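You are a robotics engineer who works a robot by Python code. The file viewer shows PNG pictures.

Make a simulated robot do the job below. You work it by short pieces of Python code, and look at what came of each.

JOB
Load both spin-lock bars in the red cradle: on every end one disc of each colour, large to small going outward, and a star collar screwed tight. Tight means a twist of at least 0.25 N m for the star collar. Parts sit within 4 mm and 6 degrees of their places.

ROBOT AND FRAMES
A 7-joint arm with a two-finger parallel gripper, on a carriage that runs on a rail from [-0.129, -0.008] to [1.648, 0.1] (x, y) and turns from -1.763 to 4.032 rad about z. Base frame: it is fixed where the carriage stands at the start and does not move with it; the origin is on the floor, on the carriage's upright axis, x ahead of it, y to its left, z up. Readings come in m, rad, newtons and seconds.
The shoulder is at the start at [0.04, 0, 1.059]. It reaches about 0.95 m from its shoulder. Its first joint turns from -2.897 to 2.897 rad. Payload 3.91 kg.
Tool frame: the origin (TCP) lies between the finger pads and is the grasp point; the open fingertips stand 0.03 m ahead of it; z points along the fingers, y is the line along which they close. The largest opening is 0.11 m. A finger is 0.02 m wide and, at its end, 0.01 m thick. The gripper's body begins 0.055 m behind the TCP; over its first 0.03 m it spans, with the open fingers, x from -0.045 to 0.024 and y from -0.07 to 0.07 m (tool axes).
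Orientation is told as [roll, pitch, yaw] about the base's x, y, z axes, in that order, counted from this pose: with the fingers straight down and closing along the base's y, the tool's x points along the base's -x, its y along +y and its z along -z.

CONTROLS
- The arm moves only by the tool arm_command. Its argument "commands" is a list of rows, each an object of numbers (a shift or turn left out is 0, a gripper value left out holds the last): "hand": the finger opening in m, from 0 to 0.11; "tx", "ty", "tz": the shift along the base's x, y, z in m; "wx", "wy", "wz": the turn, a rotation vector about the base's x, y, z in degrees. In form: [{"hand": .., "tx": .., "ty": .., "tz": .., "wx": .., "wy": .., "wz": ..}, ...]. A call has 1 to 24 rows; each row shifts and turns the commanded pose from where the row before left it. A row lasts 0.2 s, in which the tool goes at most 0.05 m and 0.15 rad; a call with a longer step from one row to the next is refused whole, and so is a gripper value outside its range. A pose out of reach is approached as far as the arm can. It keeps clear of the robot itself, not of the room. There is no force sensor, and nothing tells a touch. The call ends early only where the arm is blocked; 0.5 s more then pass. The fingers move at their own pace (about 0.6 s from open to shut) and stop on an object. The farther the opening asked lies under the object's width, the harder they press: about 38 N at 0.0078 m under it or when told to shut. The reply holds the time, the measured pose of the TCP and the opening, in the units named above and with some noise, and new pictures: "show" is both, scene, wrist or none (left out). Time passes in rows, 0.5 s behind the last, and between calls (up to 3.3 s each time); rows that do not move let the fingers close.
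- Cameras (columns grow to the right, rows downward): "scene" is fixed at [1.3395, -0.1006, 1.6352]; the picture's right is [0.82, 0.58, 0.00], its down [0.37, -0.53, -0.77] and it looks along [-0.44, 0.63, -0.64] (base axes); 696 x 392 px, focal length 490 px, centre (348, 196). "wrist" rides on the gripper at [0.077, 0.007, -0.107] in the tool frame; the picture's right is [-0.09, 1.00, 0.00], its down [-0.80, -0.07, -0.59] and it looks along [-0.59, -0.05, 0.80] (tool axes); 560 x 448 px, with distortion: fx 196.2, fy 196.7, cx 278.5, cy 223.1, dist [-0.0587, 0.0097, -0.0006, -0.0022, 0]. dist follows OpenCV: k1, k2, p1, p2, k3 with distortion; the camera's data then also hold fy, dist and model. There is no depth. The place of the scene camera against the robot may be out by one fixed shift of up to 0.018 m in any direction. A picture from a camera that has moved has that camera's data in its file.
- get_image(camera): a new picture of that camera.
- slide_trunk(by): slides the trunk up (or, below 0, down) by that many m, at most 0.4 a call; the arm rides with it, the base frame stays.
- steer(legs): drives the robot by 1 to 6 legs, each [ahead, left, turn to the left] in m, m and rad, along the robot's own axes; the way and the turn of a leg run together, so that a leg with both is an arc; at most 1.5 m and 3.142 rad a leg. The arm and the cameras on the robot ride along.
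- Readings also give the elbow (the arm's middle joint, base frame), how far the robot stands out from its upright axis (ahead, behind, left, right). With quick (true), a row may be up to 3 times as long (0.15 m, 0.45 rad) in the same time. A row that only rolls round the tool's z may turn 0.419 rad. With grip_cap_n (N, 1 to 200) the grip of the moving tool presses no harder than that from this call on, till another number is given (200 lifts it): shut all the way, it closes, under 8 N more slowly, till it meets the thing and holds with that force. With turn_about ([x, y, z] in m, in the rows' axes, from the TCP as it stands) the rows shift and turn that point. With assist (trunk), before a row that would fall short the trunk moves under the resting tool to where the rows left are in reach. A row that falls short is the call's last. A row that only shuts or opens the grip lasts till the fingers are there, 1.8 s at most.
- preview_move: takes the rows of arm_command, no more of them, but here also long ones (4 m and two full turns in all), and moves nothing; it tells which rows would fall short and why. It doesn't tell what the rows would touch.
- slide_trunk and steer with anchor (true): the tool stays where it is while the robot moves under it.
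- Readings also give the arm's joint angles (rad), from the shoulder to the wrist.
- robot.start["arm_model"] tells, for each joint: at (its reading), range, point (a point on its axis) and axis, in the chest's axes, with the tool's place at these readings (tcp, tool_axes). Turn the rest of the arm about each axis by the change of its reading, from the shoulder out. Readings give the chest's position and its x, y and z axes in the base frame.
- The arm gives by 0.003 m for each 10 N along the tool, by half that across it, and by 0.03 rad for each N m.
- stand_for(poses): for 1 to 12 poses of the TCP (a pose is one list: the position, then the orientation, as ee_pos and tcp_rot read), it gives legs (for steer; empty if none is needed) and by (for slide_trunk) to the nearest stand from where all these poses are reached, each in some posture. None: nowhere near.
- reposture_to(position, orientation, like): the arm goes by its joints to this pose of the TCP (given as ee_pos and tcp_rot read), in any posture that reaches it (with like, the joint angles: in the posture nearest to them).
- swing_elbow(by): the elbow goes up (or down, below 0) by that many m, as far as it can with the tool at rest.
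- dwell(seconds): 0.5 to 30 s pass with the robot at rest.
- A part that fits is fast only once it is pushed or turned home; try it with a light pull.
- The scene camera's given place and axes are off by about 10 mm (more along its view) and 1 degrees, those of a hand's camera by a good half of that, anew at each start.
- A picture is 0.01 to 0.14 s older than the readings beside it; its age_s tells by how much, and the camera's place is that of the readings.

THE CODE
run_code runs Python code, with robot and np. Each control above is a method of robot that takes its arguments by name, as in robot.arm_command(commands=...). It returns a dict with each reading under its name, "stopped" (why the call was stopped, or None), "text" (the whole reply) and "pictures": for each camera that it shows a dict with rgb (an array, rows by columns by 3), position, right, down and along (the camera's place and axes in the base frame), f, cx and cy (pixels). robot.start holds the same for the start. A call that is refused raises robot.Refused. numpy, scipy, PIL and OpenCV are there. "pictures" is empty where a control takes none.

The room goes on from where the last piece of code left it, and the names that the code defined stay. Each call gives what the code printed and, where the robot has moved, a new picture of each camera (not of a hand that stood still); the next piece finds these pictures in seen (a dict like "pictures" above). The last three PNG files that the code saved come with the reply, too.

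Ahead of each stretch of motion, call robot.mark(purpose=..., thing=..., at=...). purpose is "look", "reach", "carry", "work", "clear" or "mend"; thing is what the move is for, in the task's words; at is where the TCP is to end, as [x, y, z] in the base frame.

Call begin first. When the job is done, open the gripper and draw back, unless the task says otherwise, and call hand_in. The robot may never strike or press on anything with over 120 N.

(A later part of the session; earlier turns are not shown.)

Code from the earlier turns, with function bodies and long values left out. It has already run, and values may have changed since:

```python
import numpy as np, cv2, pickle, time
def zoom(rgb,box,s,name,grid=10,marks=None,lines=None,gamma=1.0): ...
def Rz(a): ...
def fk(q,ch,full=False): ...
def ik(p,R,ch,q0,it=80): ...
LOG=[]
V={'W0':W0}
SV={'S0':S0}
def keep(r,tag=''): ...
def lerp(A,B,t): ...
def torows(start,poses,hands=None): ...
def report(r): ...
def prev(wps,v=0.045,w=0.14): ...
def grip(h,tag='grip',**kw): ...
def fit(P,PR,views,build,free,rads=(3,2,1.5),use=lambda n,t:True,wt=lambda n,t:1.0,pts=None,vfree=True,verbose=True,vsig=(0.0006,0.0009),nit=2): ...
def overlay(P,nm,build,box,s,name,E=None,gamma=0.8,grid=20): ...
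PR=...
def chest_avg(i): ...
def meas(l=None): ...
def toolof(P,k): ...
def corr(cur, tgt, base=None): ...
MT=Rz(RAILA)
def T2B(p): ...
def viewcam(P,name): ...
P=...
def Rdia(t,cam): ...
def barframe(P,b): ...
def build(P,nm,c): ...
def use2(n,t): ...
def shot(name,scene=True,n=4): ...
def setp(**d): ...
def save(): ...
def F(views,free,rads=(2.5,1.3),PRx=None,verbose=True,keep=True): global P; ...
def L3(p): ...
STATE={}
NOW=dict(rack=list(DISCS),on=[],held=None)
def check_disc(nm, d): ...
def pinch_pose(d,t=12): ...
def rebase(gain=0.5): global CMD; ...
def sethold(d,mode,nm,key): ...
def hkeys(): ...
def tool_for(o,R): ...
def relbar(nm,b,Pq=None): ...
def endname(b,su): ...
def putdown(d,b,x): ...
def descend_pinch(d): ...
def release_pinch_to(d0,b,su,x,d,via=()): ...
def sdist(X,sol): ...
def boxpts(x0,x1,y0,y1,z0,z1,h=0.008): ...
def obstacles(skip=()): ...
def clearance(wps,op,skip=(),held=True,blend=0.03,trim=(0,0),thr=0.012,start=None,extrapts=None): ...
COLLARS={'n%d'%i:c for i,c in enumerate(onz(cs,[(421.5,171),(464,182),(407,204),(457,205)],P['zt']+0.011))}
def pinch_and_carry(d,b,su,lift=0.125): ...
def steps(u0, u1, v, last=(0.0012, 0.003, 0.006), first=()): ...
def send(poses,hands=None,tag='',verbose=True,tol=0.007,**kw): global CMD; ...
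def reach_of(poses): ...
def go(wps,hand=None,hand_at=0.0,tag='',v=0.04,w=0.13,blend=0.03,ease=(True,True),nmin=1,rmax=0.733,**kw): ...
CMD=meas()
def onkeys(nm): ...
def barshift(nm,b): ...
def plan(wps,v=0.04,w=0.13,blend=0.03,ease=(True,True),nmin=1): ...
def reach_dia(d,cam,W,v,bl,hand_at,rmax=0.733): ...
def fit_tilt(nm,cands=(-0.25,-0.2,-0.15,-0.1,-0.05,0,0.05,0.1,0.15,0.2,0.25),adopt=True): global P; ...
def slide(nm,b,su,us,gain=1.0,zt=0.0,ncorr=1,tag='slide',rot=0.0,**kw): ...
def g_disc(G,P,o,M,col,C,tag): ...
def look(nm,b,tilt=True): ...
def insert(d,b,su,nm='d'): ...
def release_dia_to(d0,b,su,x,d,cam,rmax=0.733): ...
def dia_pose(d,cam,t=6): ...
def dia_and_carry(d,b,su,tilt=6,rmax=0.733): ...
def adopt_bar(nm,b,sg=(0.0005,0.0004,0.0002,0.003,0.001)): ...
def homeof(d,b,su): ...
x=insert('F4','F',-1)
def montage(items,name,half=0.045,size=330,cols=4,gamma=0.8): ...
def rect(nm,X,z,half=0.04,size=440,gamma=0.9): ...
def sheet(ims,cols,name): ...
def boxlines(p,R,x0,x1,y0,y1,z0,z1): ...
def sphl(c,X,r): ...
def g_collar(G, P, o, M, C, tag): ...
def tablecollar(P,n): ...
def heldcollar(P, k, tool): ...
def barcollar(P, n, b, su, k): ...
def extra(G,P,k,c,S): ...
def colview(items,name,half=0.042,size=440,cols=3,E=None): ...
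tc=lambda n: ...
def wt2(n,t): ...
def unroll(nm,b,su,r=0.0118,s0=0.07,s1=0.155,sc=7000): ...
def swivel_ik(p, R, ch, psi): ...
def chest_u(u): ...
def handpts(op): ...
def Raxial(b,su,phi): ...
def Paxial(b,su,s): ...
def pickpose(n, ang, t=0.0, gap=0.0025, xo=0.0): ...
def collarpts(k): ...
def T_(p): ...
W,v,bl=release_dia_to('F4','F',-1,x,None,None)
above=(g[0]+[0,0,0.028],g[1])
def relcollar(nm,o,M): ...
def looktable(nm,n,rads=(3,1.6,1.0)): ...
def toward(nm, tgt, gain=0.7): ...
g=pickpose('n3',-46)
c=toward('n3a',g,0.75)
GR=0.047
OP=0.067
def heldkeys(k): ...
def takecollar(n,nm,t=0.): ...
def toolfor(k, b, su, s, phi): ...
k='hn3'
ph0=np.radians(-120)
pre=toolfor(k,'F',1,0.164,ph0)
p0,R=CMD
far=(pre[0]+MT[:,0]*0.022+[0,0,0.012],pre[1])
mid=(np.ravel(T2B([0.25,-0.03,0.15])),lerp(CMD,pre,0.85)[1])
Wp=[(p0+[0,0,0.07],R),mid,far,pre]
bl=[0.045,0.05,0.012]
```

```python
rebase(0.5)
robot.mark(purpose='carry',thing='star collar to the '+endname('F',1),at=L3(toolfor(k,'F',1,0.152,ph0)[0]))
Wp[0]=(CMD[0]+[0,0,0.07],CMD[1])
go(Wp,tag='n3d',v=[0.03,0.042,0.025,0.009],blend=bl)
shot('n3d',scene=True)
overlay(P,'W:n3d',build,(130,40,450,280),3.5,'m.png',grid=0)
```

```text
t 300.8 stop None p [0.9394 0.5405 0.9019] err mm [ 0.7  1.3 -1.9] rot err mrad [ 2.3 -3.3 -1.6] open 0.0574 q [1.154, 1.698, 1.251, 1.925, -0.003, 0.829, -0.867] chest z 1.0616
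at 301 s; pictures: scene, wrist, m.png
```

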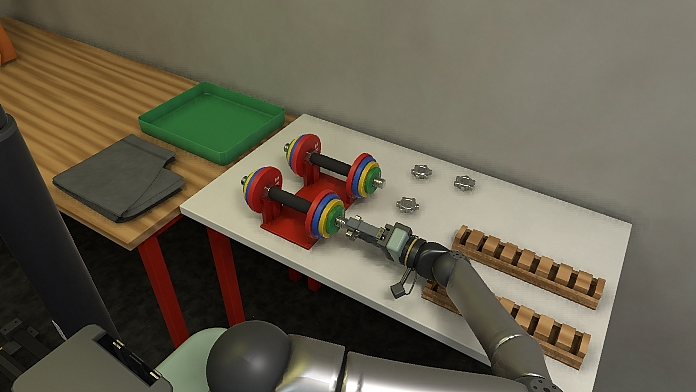

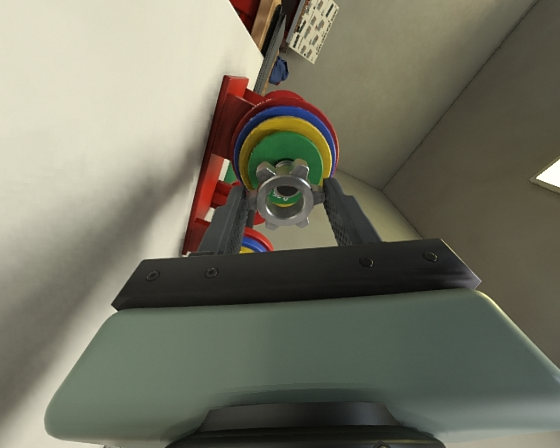

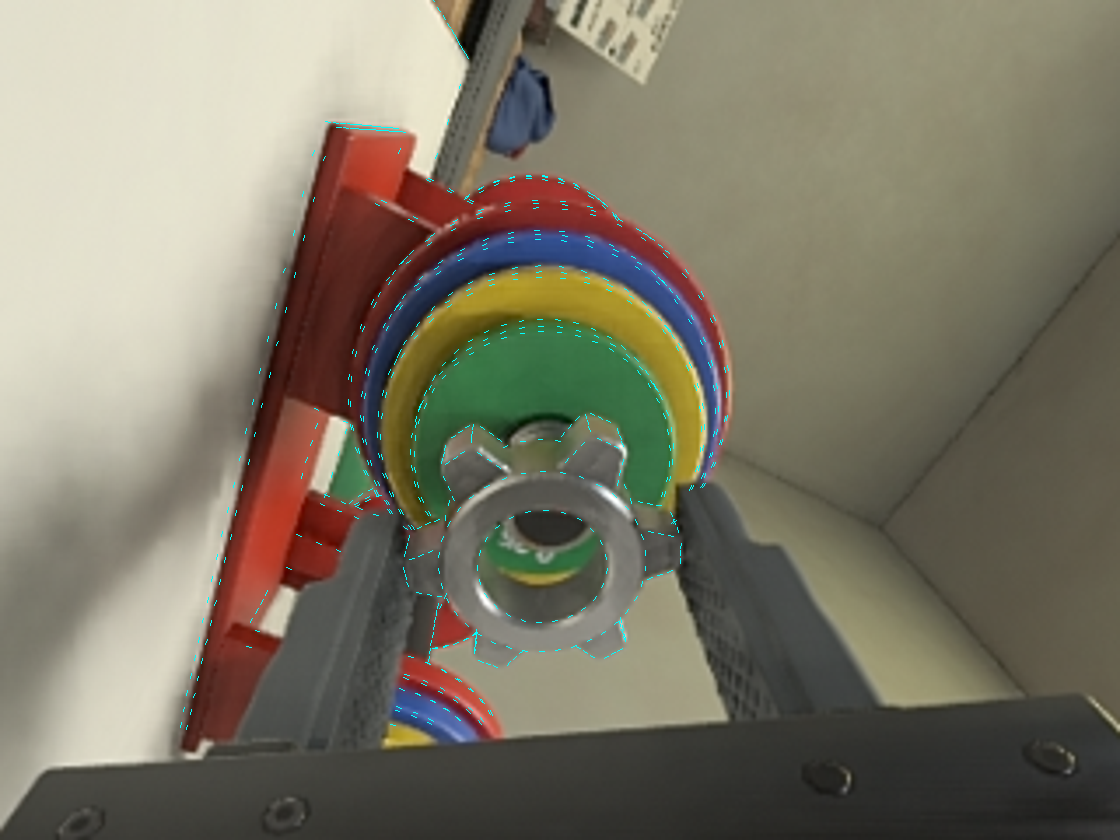

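```python
print('elbow',T_(LOG[-1]['elbow']),'wrist',T_(CMD[0]-0.205*CMD[1][:,2]))
ch=chest_avg(len(LOG)-1)
q=np.array(LOG[-2]['joint angles']); st=LOG[-2]['cmd']
def simik(q,poses,Wt=None):
    out=[]
    for ps in poses:
        q,e=ik(ps[0],ps[1],ch,q); out.append(q)
    return np.array(out)
Pl=plan([st]+Wp,0.01,0.03,bl); Q=simik(q,Pl); print('min-norm would end',Q[-1].round(2),'real',LOG[-1]['joint angles'])
roll=[(CMD[0],CMD[1]@Rz(a)) for a in np.linspace(0,4.19,60)[1:]]
Q=simik(np.array(LOG[-1]['joint angles']),roll); print(Q[::10].round(2),Q[-1].round(2))
r=robot.preview_move(commands=torows(CMD,[(CMD[0],CMD[1]@Rz(a)) for a in np.linspace(0,4.18,11)[1:]])); print(r['text']); print({k:v for k,v in r.items() if k not in('text','pictures')})
c=viewcam(P,'S:n3d'); zoom(SV['n3d']['rgb'],(320,180,620,392),4,'m.png',grid=0,gamma=0.8)
for l in LOG[-40:]: print(l.get('tag'),np.round(l['joint angles'],2),T_(l['elbow']))
```

```text
elbow [ 607.6 -359.   181. ] wrist [393.  -84.2  85.7]
min-norm would end [ 1.15  1.68  1.24  1.93  0.03  0.83 -0.89] real [1.154, 1.698, 1.251, 1.925, -0.003, 0.829, -0.867]
[[ 1.15  1.68  1.24  1.93  0.03  0.83 -0.82]
 [ 1.09  1.53  1.12  1.93  0.29  0.85 -0.33]
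 [ 1.01  1.39  0.99  1.93  0.52  0.92  0.18]
 [ 0.92  1.27  0.86  1.93  0.71  1.01  0.73]
 [ 0.82  1.17  0.72  1.93  0.86  1.11  1.33]
 [ 0.72  1.11  0.6   1.93  0.97  1.21  1.96]] [0.65 1.07 0.51 1.93 1.03 1.27 2.48]
every row is in reach
{'stopped': None, 'every row is in reach': ''}
slide [-0.26  1.1   0.86  1.13 -1.1   1.08 -0.43] [ 165.3 -189.   387.5]
grip [-0.26  1.1   0.86  1.13 -1.1   1.08 -0.43] [ 171.2 -188.7  391.3]
 [ 0.91  1.21  1.    0.96 -0.92  1.25 -1.76] [ 548.4 -292.   357.8]
 [ 0.88  1.27  0.96  0.93 -0.93  1.21 -1.76] [ 547.9 -278.9  334.3]
grip [ 0.88  1.27  0.96  0.92 -0.93  1.21 -1.76] [ 545.7 -277.3  333. ]
 [-0.45  1.21  0.86  0.82 -1.09  1.2  -0.49] [ 100.4 -199.1  352.4]
 [-0.4   1.18  0.85  0.91 -1.09  1.16 -0.46] [ 117.7 -193.1  361.8]
slide [-0.35  1.16  0.87  0.98 -1.12  1.14 -0.44] [ 135.  -190.5  371. ]
slide [-0.28  1.12  0.87  1.1  -1.11  1.1  -0.43] [ 163.2 -187.7  387.1]
grip [-0.28  1.12  0.87  1.1  -1.11  1.09 -0.43] [ 163.  -189.4  385. ]
 [ 1.36  0.98  1.12  1.6  -0.93  1.08 -1.66] [ 585.  -438.9  439.8]
 [ 1.33  1.03  1.06  1.6  -0.97  1.01 -1.64] [ 589.6 -429.1  420.8]
grip [ 1.32  1.03  1.05  1.6  -0.97  1.01 -1.64] [ 590.9 -426.8  422.1]
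 [-0.33  0.9   0.98  1.34 -0.85  1.26 -0.26] [ 153.7 -234.9  461.2]
 [-0.33  0.97  0.89  1.44 -0.91  1.09 -0.21] [ 153.8 -216.5  436.5]
slide [-0.32  0.96  0.9   1.46 -0.91  1.09 -0.21] [ 155.2 -218.3  439.3]
slide [-0.29  0.96  0.92  1.48 -0.93  1.09 -0.2 ] [ 166.6 -214.5  439.1]
slide [-0.16  0.88  0.93  1.64 -0.92  1.01 -0.22] [ 207.4 -223.1  464.6]
grip [-0.16  0.88  0.93  1.64 -0.92  1.01 -0.22] [ 206.6 -223.8  465. ]
 [ 1.31  0.88  1.1   1.8  -0.92  0.96 -1.49] [ 561.8 -432.1  471.2]
 [ 1.26  0.94  1.02  1.79 -0.97  0.9  -1.45] [ 569.8 -412.   449.6]
grip [ 1.26  0.93  1.02  1.8  -0.97  0.89 -1.44] [ 569.7 -412.8  452. ]
 [-0.37  0.99  0.9   1.38 -0.91  1.13 -0.21] [ 136.  -221.4  433.3]
 [-0.33  0.97  0.9   1.44 -0.91  1.1  -0.2 ] [ 153.1 -221.3  435.9]
slide [-0.3   0.95  0.9   1.48 -0.91  1.08 -0.2 ] [ 160.4 -216.8  444.3]
slide [-0.19  0.9   0.93  1.61 -0.92  1.02 -0.21] [ 197.  -222.1  461.8]
grip [-0.18  0.9   0.93  1.62 -0.92  1.02 -0.21] [ 198.7 -221.1  463. ]
 [ 1.25  0.84  1.06  1.87 -0.91  0.89 -1.4 ] [ 545.4 -414.   480. ]
 [ 1.2   0.9   0.99  1.88 -0.99  0.83 -1.34] [ 555.1 -395.7  460.2]
grip [ 1.2   0.9   0.99  1.88 -0.99  0.82 -1.34] [ 555.2 -396.3  463.4]
 [-0.34  0.98  0.9   1.42 -0.92  1.11 -0.2 ] [ 148.7 -219.1  432.2]
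 [-0.33  0.97  0.9   1.44 -0.91  1.1  -0.2 ] [ 151.7 -220.   435.6]
slide [-0.34  0.97  0.89  1.43 -0.91  1.12 -0.21] [ 150.5 -222.8  436.5]
slide [-0.32  0.95  0.89  1.46 -0.91  1.11 -0.21] [ 158.6 -221.9  443.9]
slide [-0.24  0.91  0.9   1.56 -0.9   1.06 -0.22] [ 179.5 -220.6  451.6]
grip [-0.24  0.9   0.89  1.57 -0.91  1.05 -0.21] [ 182.7 -224.2  455. ]
n3a [ 0.22  1.28  0.73  0.69 -0.72  1.34 -0.59] [ 344.9 -160.8  322.7]
n3b [ 0.23  1.31  0.72  0.72 -0.72  1.28 -0.57] [ 348.5 -161.1  315.4]
grip [ 0.23  1.31  0.72  0.72 -0.72  1.28 -0.57] [ 349.4 -158.2  313.3]
n3d [ 1.15  1.7   1.25  1.92 -0.    0.83 -0.87] [ 607.6 -359.   181. ]
at 301 s; pictures: scene, wrist, m.png
```

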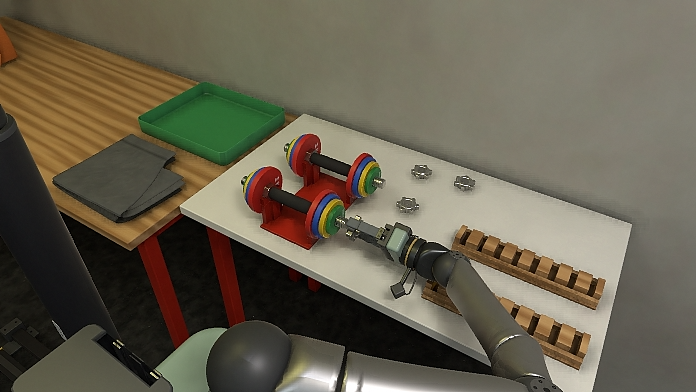

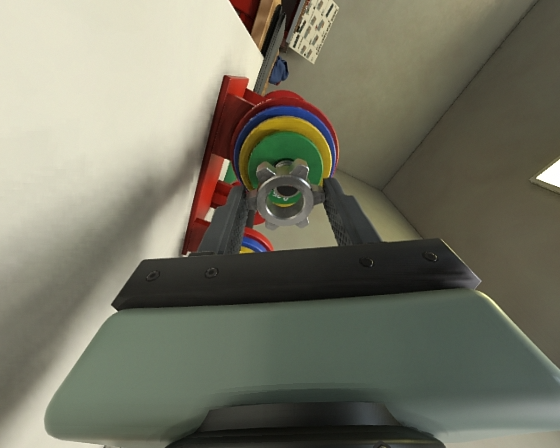

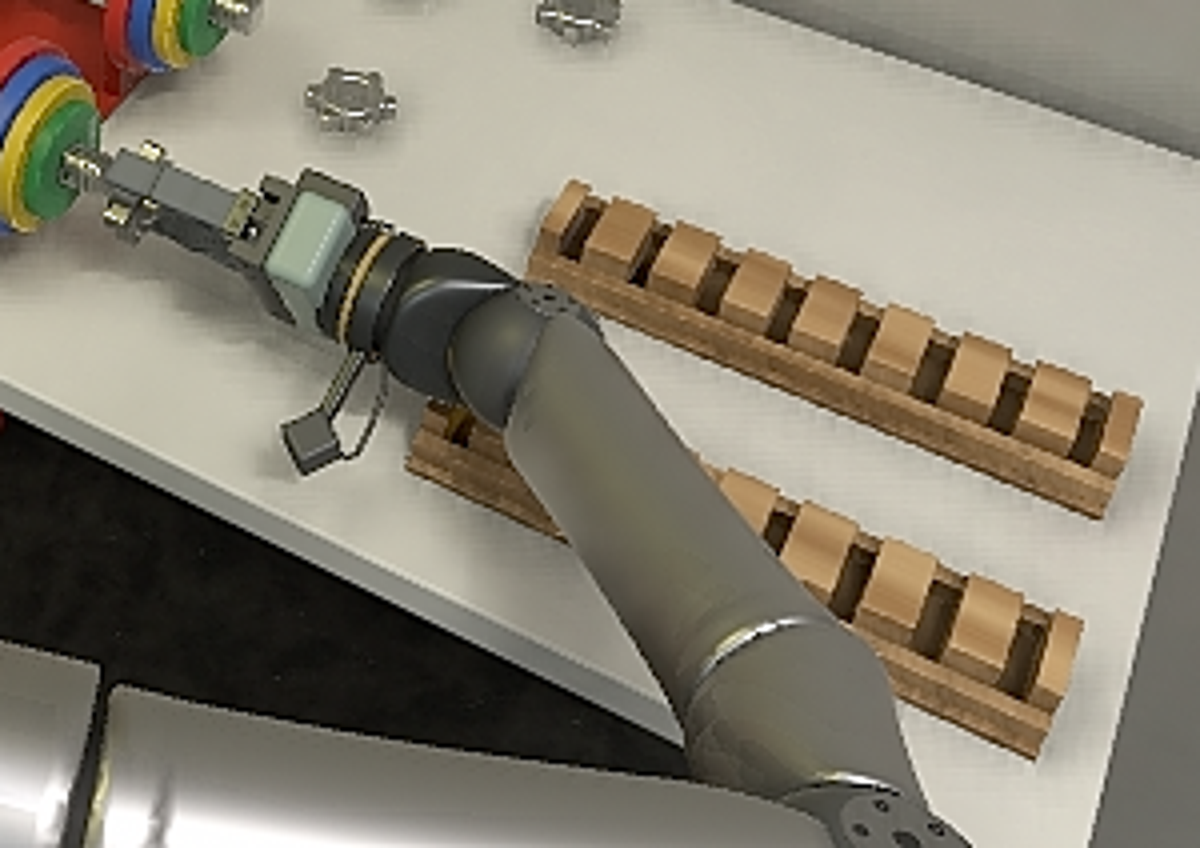

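```python
for psi in (0,0.2,0.4):
    q,D=swivel_ik(*CMD,ch,psi); e=fk(q,ch,True)[2][3]; Q=simik(q,roll); print(psi,q.round(2),round(e[2]-LOG[-1]['elbow'][2],3),'->',Q[-1].round(2))
r=keep(robot.swing_elbow(by=0.27),'elbow'); r=LOG[-1]; print(r['joint angles'],T_(r['elbow'])); report(r)
```

```text
0 [ 0.22  0.97 -0.    1.93  1.31  1.64 -1.86] 0.245 -> [ 0.    0.99 -0.25  1.93  1.42  1.82  2.29]
0.2 [ 0.41  0.99  0.23  1.93  1.2   1.48 -1.81] 0.24 -> [ 0.12  0.97 -0.12  1.93  1.36  1.72  2.31]
0.4 [ 0.59  1.04  0.44  1.93  1.08  1.32 -1.74] 0.224 -> [0.22 0.97 0.   1.93 1.31 1.63 2.33]
[0.265, 0.969, 0.052, 1.927, 1.283, 1.597, -1.845] [ 372.4 -207.7  423.7]
t 303.2 stop None p [0.9397 0.5414 0.9026] err mm [ 1.   2.3 -1.3] rot err mrad [-2.3 -4.5 -0.7] open 0.0574 q [0.265, 0.969, 0.052, 1.927, 1.283, 1.597, -1.845] chest z 1.0597
at 303 s; pictures: scene, wrist
```

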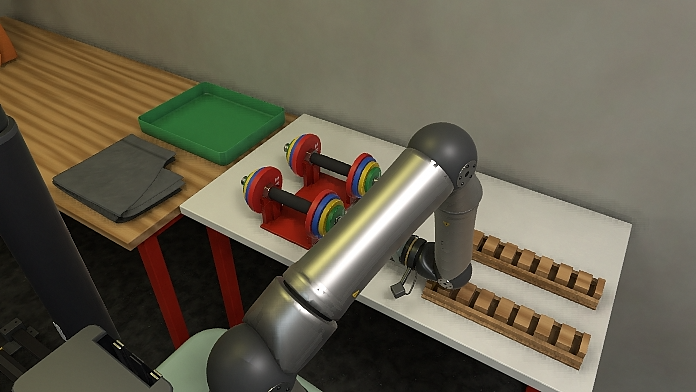

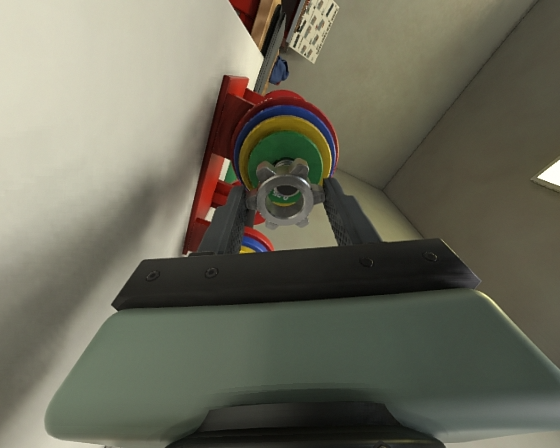

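```python
src3='''
def use3(n,t): return not (t in('ffront','crlow','eo') or (t[0]=='b' and t[-1] in 'et'))
def F3(views,free,rads=(2.5,1.3),PRx=None,verbose=False,keep=True,vsig=(0.0012,0.0015)):
    global P
    P2,E=fit(P,PRx or PR,views,build,free,rads=rads,use=use3,wt=wt2,vsig=vsig,verbose=verbose)
    if keep: P=P2
    return P2,E
def endframe(b,su,Pq=None):
    o,M=barframe(Pq or P,b); out=M[:,0]*su; return o,np.stack([out,M[:,1],M[:,2]],1)   # columns: outward, v, up (not always right-handed)
def colrel(nm,n,b,su):
    s=STATE[nm]['col'][n]; o,M=heldcollar(P,s[1],toolof(P,nm)) if s[0]=='held' else barcollar(P,n,*s[1:])
    ob,E=endframe(b,su); return E.T@(o-ob),E.T@M[:,0]
def toolrel(nm,b,su):
    p,R=toolof(P,nm); ob,E=endframe(b,su); return E.T@(p-ob),E.T@(-R[:,2])
def lookheld(nm,n,b,su,new=True,pic=True):
    if new: shot(nm,scene=False)
    k=STATE[nm]['col'][n][1]; PRx=dict(PR)
    for kk,sg in zip(heldkeys(k),(0.001,0.0003,0.001,0.006,0.02,0.015)): PRx[kk]=(P[kk] if kk[-1] not in '1x' else 0.,sg)
    _,E=F3(['W:'+nm],heldkeys(k),PRx=PRx); x,ax=colrel(nm,n,b,su)
    print(nm,'collar s,v,z mm',np.round(x*1e3,1),'axis mrad',np.round(ax[1:]*1e3,0),'in hand',np.round([P[kk]*1e3 for kk in heldkeys(k)],1),'vc',np.round([P['v_%s_%d'%(nm,i)]*1e3 for i in range(6)],1),'open',V[nm]['opening'])
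    if pic: overlay(P,'W:'+nm,build,(200,90,370,250),6,'m.png',grid=0,E=E['W:'+nm])
    return x,ax
'''
open('lib9.py','w').write(src3); exec(src3)
x,ax=lookheld('n3d','n3','F',1,new=False,pic=False)
x,ax=lookheld('n3e','n3','F',1)
zoom(V['n3e']['rgb'],(250,145,322,232),12,'m2.png',grid=0,gamma=0.8)
print({k:round(P[k]*1e3,2) for k in ('bl','tr','sFu','sFv','sFz','sBu','sBv','sBz')})
```

```text
n3d collar s,v,z mm [165.9   1.7  -2.3] axis mrad [3. 7.] in hand [ 0.7 -0.  23.9  1.3  6.9  4.8] vc [ 0.8  0.7 -0.3 -0.2  0.8  2.5] open 0.0574
n3e collar s,v,z mm [166.5   1.8  -2.2] axis mrad [8. 9.] in hand [ 1.1  0.  23.9  1.  12.1  0.5] vc [ 1.2  0.3 -0.7  0.3  1.2  1.7] open 0.0574
{'bl': np.float64(148.0), 'tr': np.float64(11.84), 'sFu': np.float64(0.35), 'sFv': np.float64(0.63), 'sFz': np.float64(0.11), 'sBu': np.float64(0.68), 'sBv': np.float64(0.11), 'sBz': np.float64(0.14)}
at 303 s; pictures: m.png, m2.png
```

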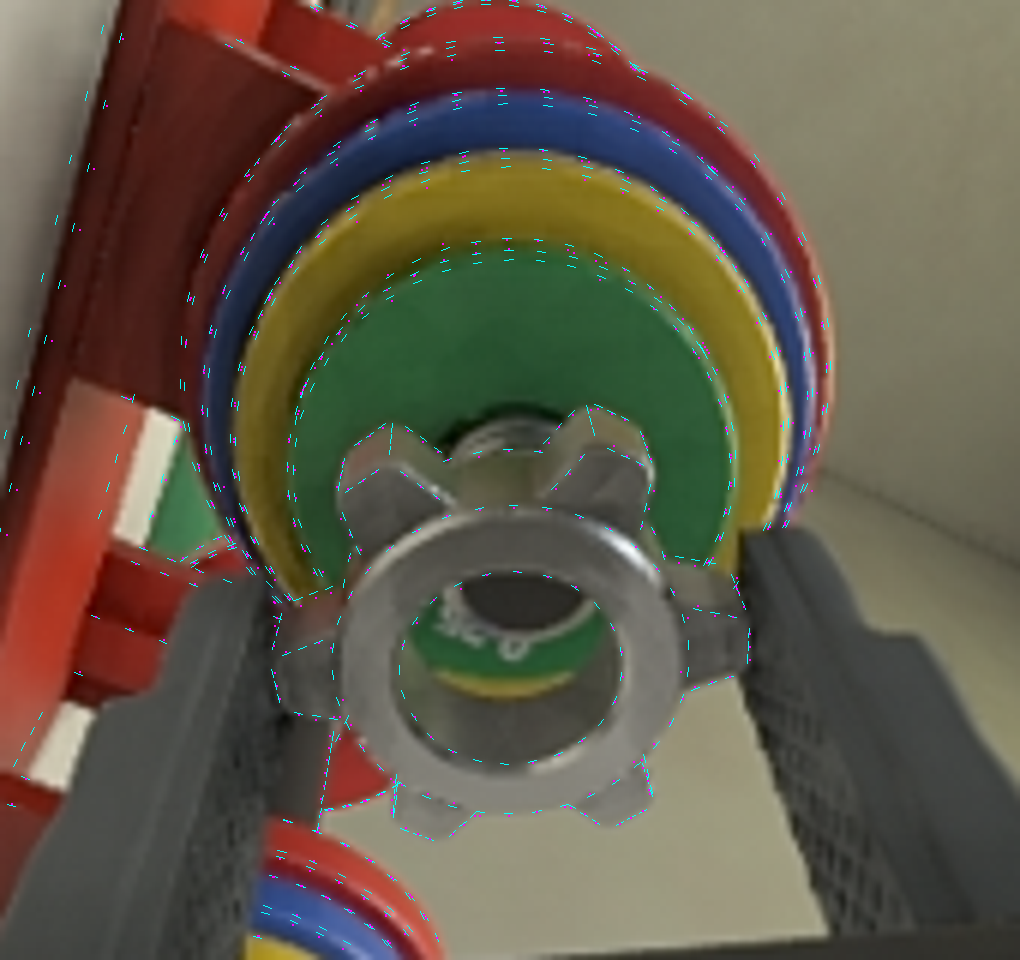

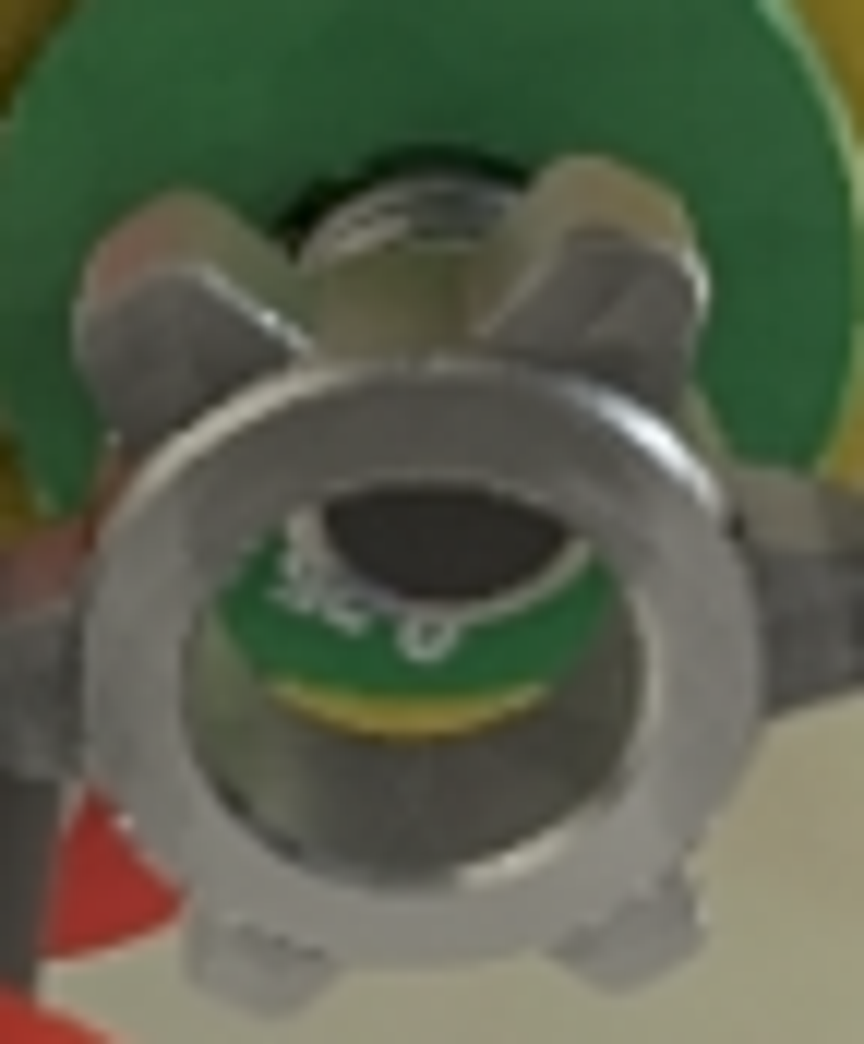

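```python
def advance(x,b,su,ss,gain=0.7,ncorr=2,tag='adv',**kw):
    ob,E=endframe(b,su); p0,R=CMD; poses=[]
    for i,s in enumerate(ss):
        f=min(1,(i+1)/ncorr); poses.append((p0+E@np.array([s-x[0],-gain*f*x[1],-gain*f*x[2]]),R))
    return send(poses,None,tag,**kw)
advance(x,'F',1,[0.164,0.1615,0.1595,0.1585],gain=0.8)
x,ax=lookheld('n3f','n3','F',1)
```

```text
t 304.3 stop None p [0.9304 0.5379 0.9047] err mm [-0.4  0.6 -0.9] rot err mrad [-2.5 -5.1 -1.3] open 0.0574 q [0.257, 0.96, 0.065, 1.946, 1.293, 1.581, -1.85] chest z 1.0597
n3f collar s,v,z mm [157.   -1.1  -0.1] axis mrad [8. 9.] in hand [ 1.1  0.  24.   0.1 11.1  0. ] vc [ 1.2  0.3 -0.7 -0.6  1.3  2.6] open 0.0574
at 304 s; pictures: scene, wrist, m.png
```

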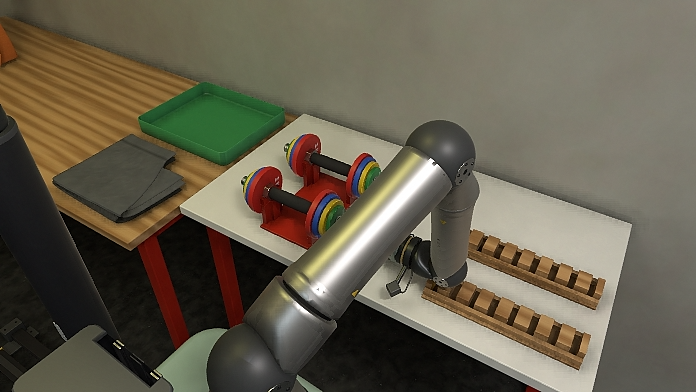

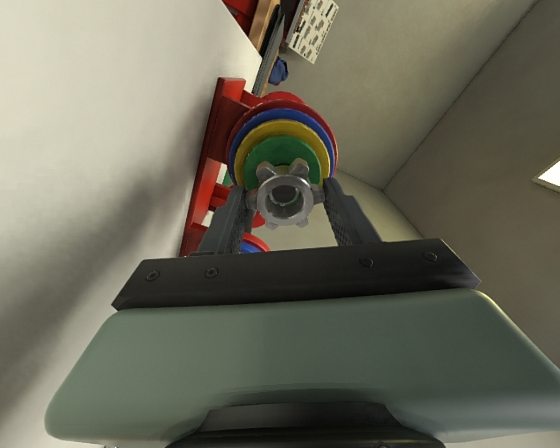

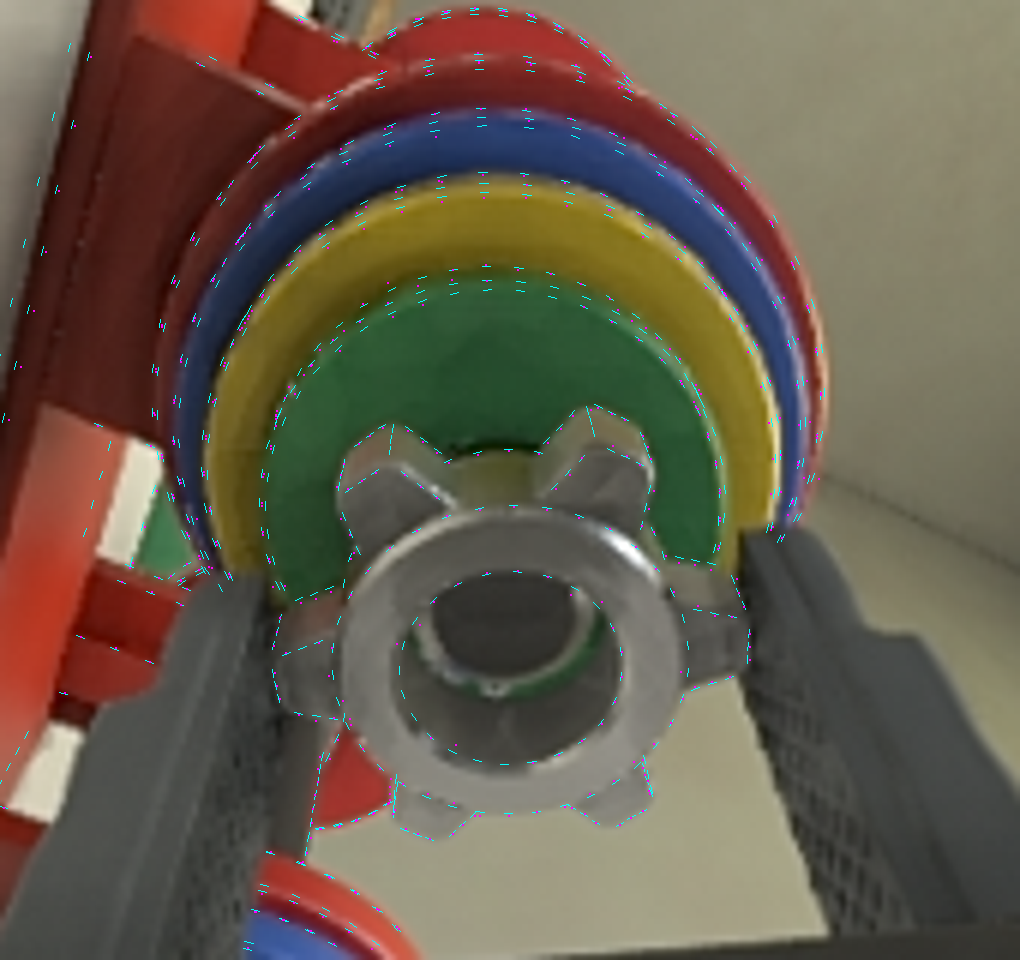

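```python
advance(x,'F',1,[0.1555,0.154,0.1525],gain=0.5,ncorr=1)
x,ax=lookheld('n3g','n3','F',1)
def barfit(nm,b,keep=False):
    PR2=dict(PR); ks=['s'+b+k for k in 'uvzap']
    for k,sg in zip(ks,(0.002,0.0007,0.0007,0.005,0.005)): PR2[k]=(P[k],sg)
    P2,E=F3(['W:'+nm],ks,PRx=PR2,keep=keep,vsig=(0.0008,0.0012)); print(nm,'bar',np.round([P2[k]*1e3 for k in ks],2),'vc',np.round([P2['v_%s_%d'%(nm,i)]*1e3 for i in range(6)],1))
barfit('n3f','F'); barfit('n3g','F')
```

```text
t 305.1 stop None p [0.9277 0.5372 0.9045] err mm [ 1.4 -0.4 -1.2] rot err mrad [-3.6 -4.9 -1.5] open 0.0574 q [0.253, 0.958, 0.068, 1.95, 1.299, 1.576, -1.85] chest z 1.0596
n3g collar s,v,z mm [154.1  -0.4   0.5] axis mrad [ 7. 10.] in hand [ 0.6 -0.  24.   0.4 10.7  2.3] vc [ 1.1  1.2 -0.1 -0.4  0.2  2.3] open 0.0574
n3f bar [-0.52  0.78  0.01 -2.54 -3.96] vc [ 0.9  0.1 -0.4 -0.6  0.1  0.6]
n3g bar [-0.06  0.69 -0.03 -6.08 -2.11] vc [ 0.6  1.  -0.1 -0.3 -0.   0.5]
at 305 s; pictures: scene, wrist, m.png
```

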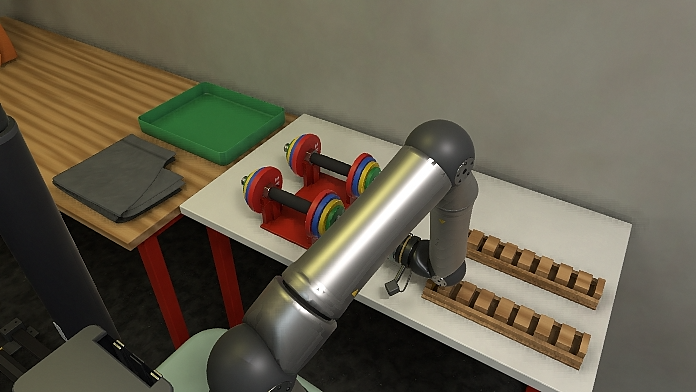

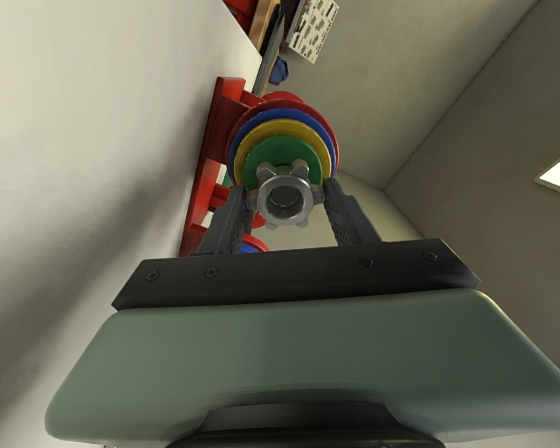

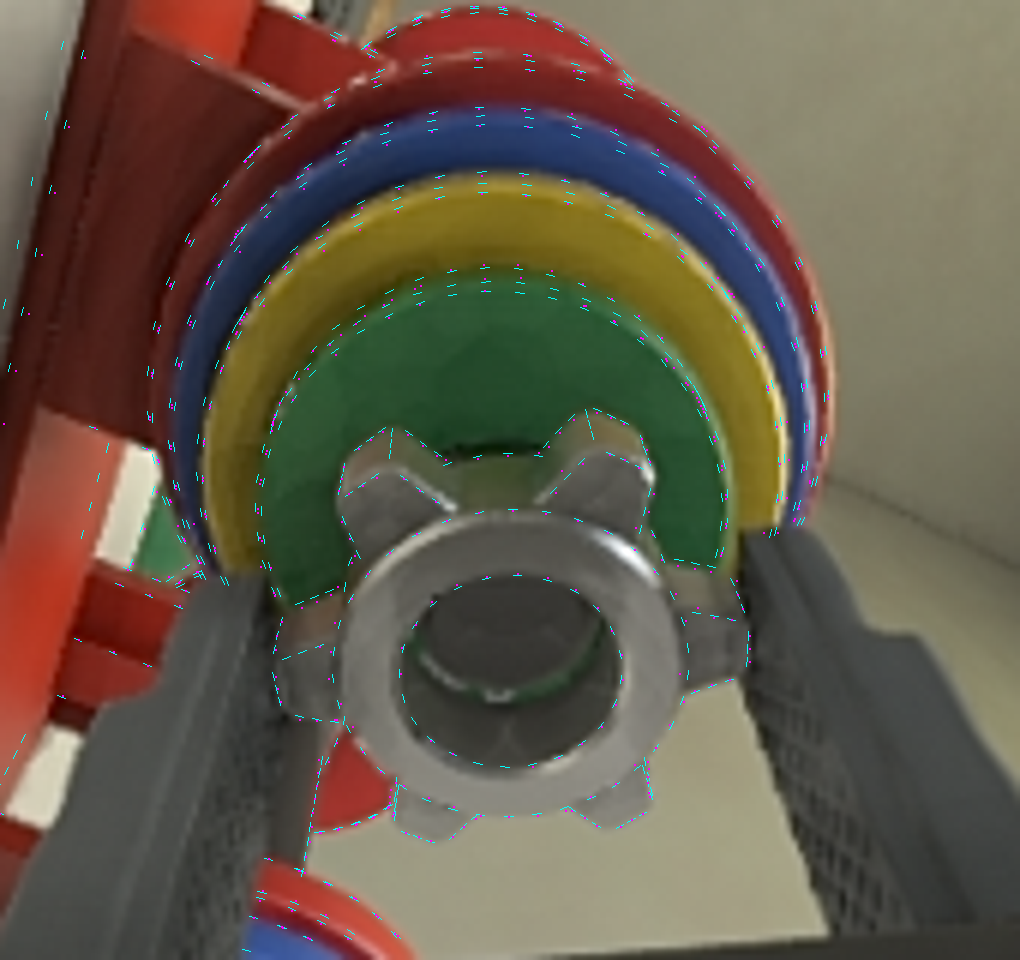

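```python
LEAD=0.006
def rollposes(dphi,ds,start=None,rate=0.40,ease=(True,True),lat=None):
    p0,R=start or CMD; N=1
    while True:
        w=np.ones(N)
        if N>=3:
            if ease[0]: w[0]=0.55
            if ease[1]: w[-1]=0.5
        if w.sum()*rate>=abs(dphi): break
        N+=1
    f=np.cumsum(w)/w.sum(); lat=np.zeros(3) if lat is None else lat
    return [(p0+(R[:,2]*ds+lat)*t,R@Rz(dphi*t)) for t in f]
robot.mark(purpose='work',thing='screw the star collar onto the '+endname('F',1),at=L3(toolfor('hn3','F',1,0.130,0)[0]))
d=np.radians(120)
try:
    send(rollposes(d,LEAD*d/2/np.pi),None,'screw')
except robot.Refused as e: print('refused',e)
x,ax=lookheld('n3h','n3','F',1)
```

```text
t 307.2 stop None p [0.9258 0.5369 0.9044] err mm [ 1.5 -0.5 -1.3] rot err mrad [-5.4 -6.1  5. ] open 0.0572 q [0.12, 0.962, -0.082, 1.948, 1.367, 1.682, 0.218] chest z 1.0599
n3h collar s,v,z mm [152.6  -0.8   0.4] axis mrad [-1. -1.] in hand [ 0.5  0.1 24.  -3.1  5.3  2.4] vc [ 1.5  0.4 -0.9 -3.   0.8 -0.2] open 0.0572
at 307 s; pictures: scene, wrist, m.png
```

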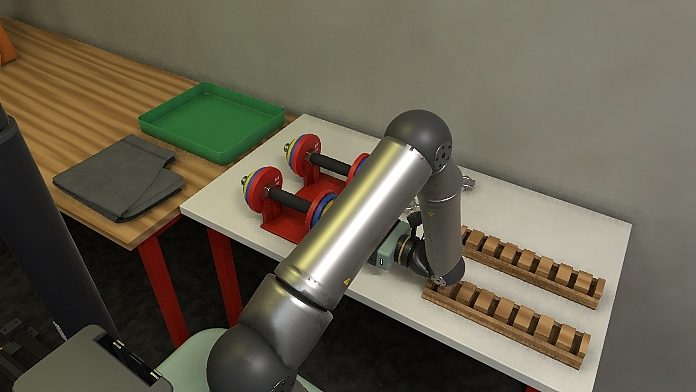

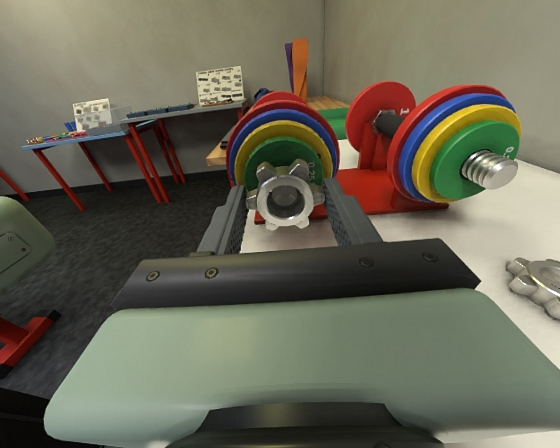

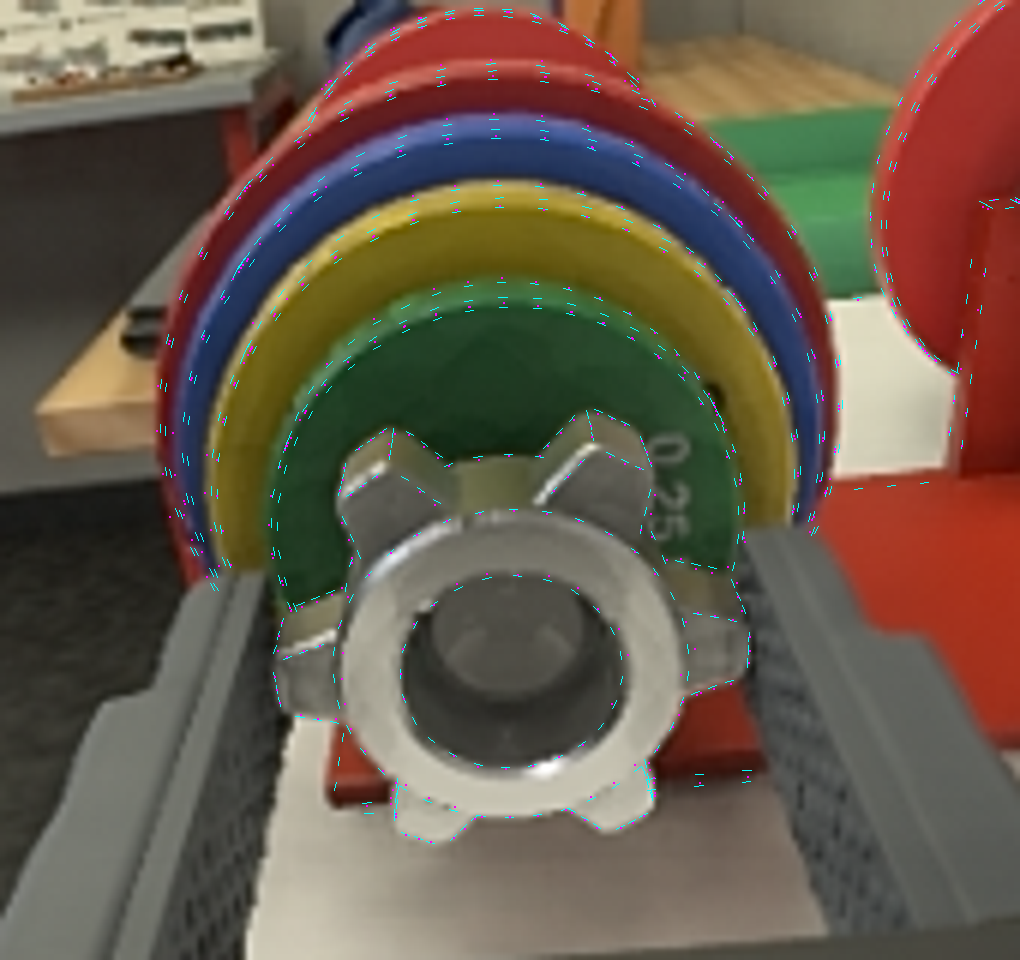

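```python
send(rollposes(d,LEAD*d/2/np.pi),None,'screw')
x,ax=lookheld('n3i','n3','F',1)
m0=meas()
send([(CMD[0]-CMD[1][:,2]*a,CMD[1]) for a in (0.002,0.004)],None,'pull')
print('moved along the axis mm',(meas()[0]-m0[0])@CMD[1][:,2]*1e3)
x2,ax=lookheld('n3j','n3','F',1)
```

```text
t 309.2 stop None p [0.9241 0.5379 0.9049] err mm [ 1.8  0.6 -0.8] rot err mrad [-4.4  4.7  5.2] open 0.0572 q [0.077, 0.972, -0.129, 1.944, 1.393, 1.724, 2.302] chest z 1.0595
n3i collar s,v,z mm [150.   -0.2   0. ] axis mrad [-10.   3.] in hand [ 0.5  0.1 24.2 -1.4 16.4 11.3] vc [ 0.8 -0.4 -1.2 -2.2  1.2  1. ] open 0.0572
t 309.9 stop None p [0.9244 0.538  0.9052] err mm [-1.9  0.5 -0.5] rot err mrad [-5.2  4.4  4.8] open 0.0572 q [0.079, 0.97, -0.129, 1.944, 1.391, 1.724, 2.304] chest z 1.0605
moved along the axis mm -0.29940965805816944
n3j collar s,v,z mm [150.   -0.2   0. ] axis mrad [-11.   4.] in hand [ 0.5  0.1 24.2 -2.1 17.4 12.9] vc [ 0.5 -0.5 -1.6 -1.7  0.9  1.2] open 0.0572
at 310 s; pictures: scene, wrist, m.png
```

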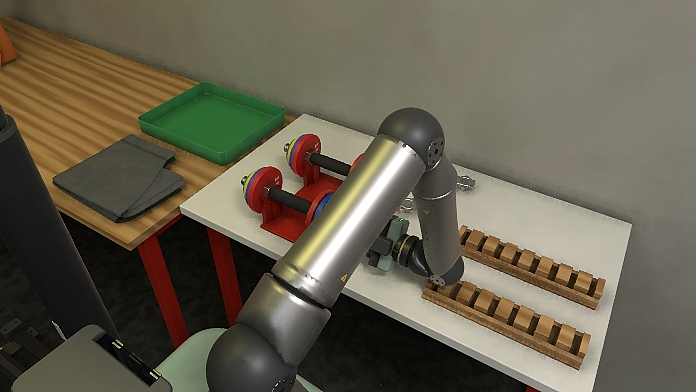

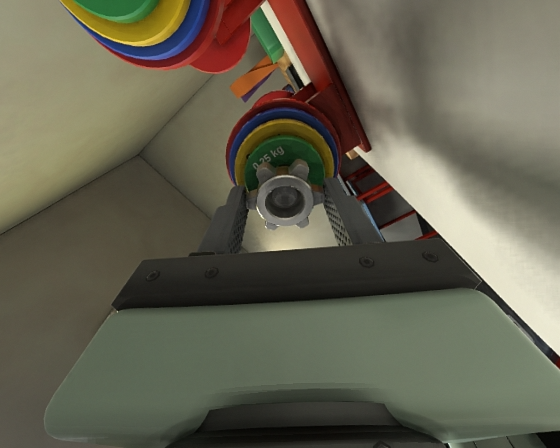

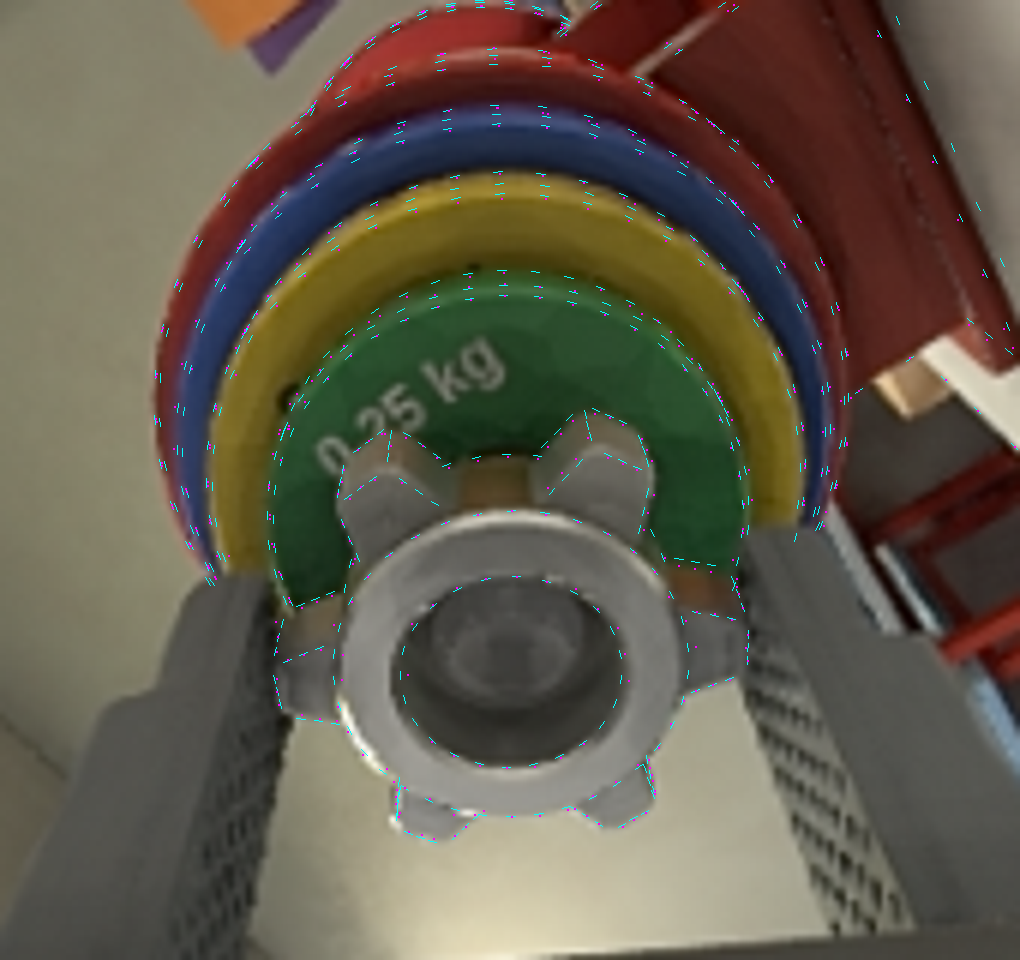

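```python
STK=np.radians(240)
def onbar(n,b,su,s,r,k):
    setp(**{k+'s':(s,0.002),k+'y':(0.,0.0004),k+'z':(0.,0.0004),k+'p':(0.,0.01),k+'q':(0.,0.01),k+'r':(r,0.06)}); NOW['col'][n]=('bar',b,su,k)
    return [k+j for j in 'syzpqr']
def lobeangle(b,su,R):
    # roll of a collar on the bar whose lobes lie along this tool's y
    o,M=barframe(P,b); out=M[:,0]*su; y=R[:,1]; return np.arctan2(y@np.cross(out,M[:,2]),y@M[:,2])
def lookbar(nm,n,b,su,s,pic=True,R=None,new=True):
    R=CMD[1] if R is None else R; r0=lobeangle(b,su,R)
    keys=onbar(n,b,su,s,r0,'c'+nm)
    if new: shot(nm,scene=False)
    else: STATE[nm]['col'][n]=NOW['col'][n]
    _,E=F3(['W:'+nm],keys,rads=(3,1.8,1.2)); o,M=relcollar(nm,*barcollar(P,n,b,su,'c'+nm)); ang=np.arctan2(M[0,1],M[1,1])
    print(nm,'collar s,y,z,p,q',np.round([P[k]*1e3 for k in keys[:5]],1),'in tool mm',np.round(o*1e3,1),'lobe off deg %.1f'%np.degrees(ang),'tool',np.round(toolrel(nm,b,su)[0]*1e3,1),np.round(toolrel(nm,b,su)[1][1:]*1e3),'open',V[nm]['opening'])
    if pic: overlay(P,'W:'+nm,build,(200,90,370,250),6,'m.png',grid=0,E=E['W:'+nm])
    return P[keys[0]],o,ang
back=rollposes(-STK,0.002,rate=0.417)
send([CMD]+back,[OP]+[None]*len(back),'regrip')
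s,o,ang=lookbar('n3k','n3','F',1,0.150)
```

```text
t 313.2 stop None p [0.9256 0.538  0.9056] err mm [ 1.3  0.6 -0.1] rot err mrad [ 2.5 -1.3 -5.5] open 0.0673 q [0.333, 0.969, 0.164, 1.951, 1.262, 1.508, -1.84] chest z 1.0603
n3k collar s,y,z,p,q [149.7  -0.4   0.1   6.1   5.7] in tool mm [ 0.7 -0.5 26.5] lobe off deg -0.3 tool [176.2   0.5   0.9] [-6.  1.] open 0.0673
at 313 s; pictures: scene, wrist, m.png
```

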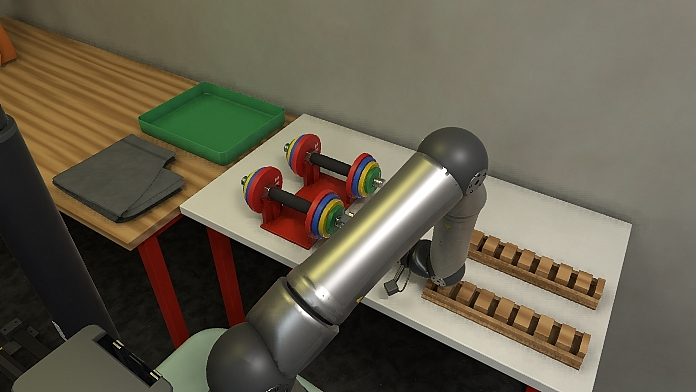

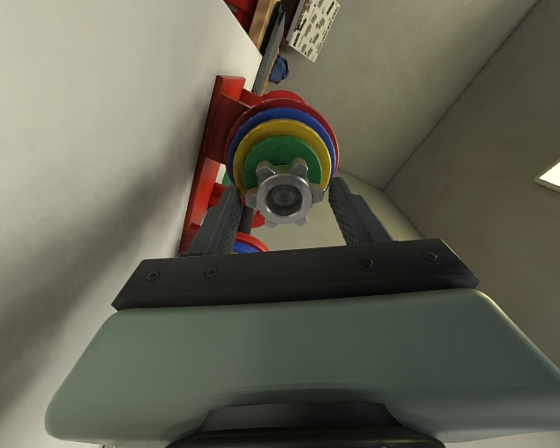

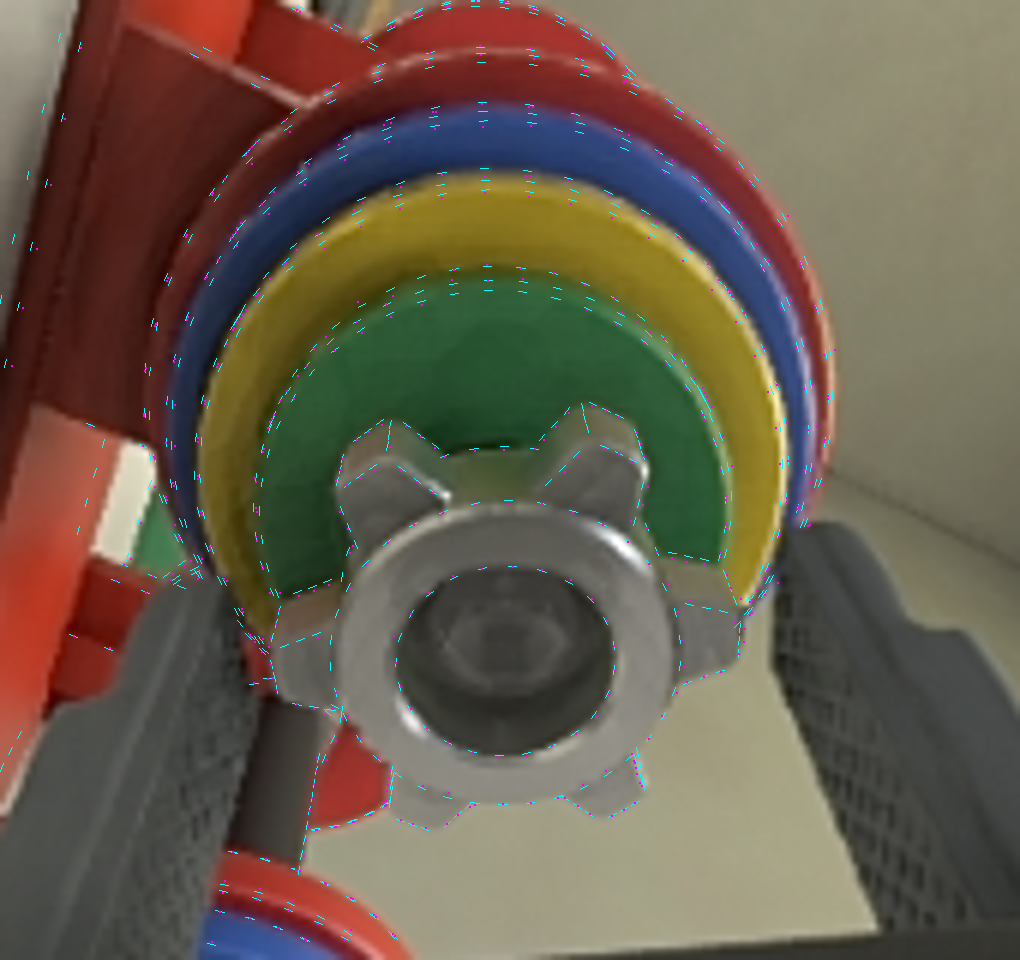

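```python
def cycle(extra_in=0.0,lat=None,dphi=None):
    dphi=dphi or STK
    fw=rollposes(dphi,LEAD*dphi/2/np.pi,rate=0.417); bk=rollposes(-dphi,extra_in,start=fw[-1],rate=0.417,lat=lat)
    return send([CMD]+fw+[fw[-1]]+bk,[GR]+[None]*len(fw)+[OP]+[None]*len(bk),'screw')
cycle(0.002)
s,o,ang=lookbar('n3l','n3','F',1,s-0.004)
```

```text
t 319.5 stop None p [0.9195 0.5381 0.906 ] err mm [1.2 1.  0.3] rot err mrad [ 6.5 -4.7 -2.4] open 0.0673 q [0.316, 0.965, 0.162, 1.953, 1.274, 1.504, -1.843] chest z 1.0592
n3l collar s,y,z,p,q [146.1  -0.2   0.1   5.9   5.6] in tool mm [ 1.4 -0.1 23.6] lobe off deg -0.9 tool [169.7   1.3   1. ] [-2.  3.] open 0.0673
at 320 s; pictures: scene, wrist, m.png
```

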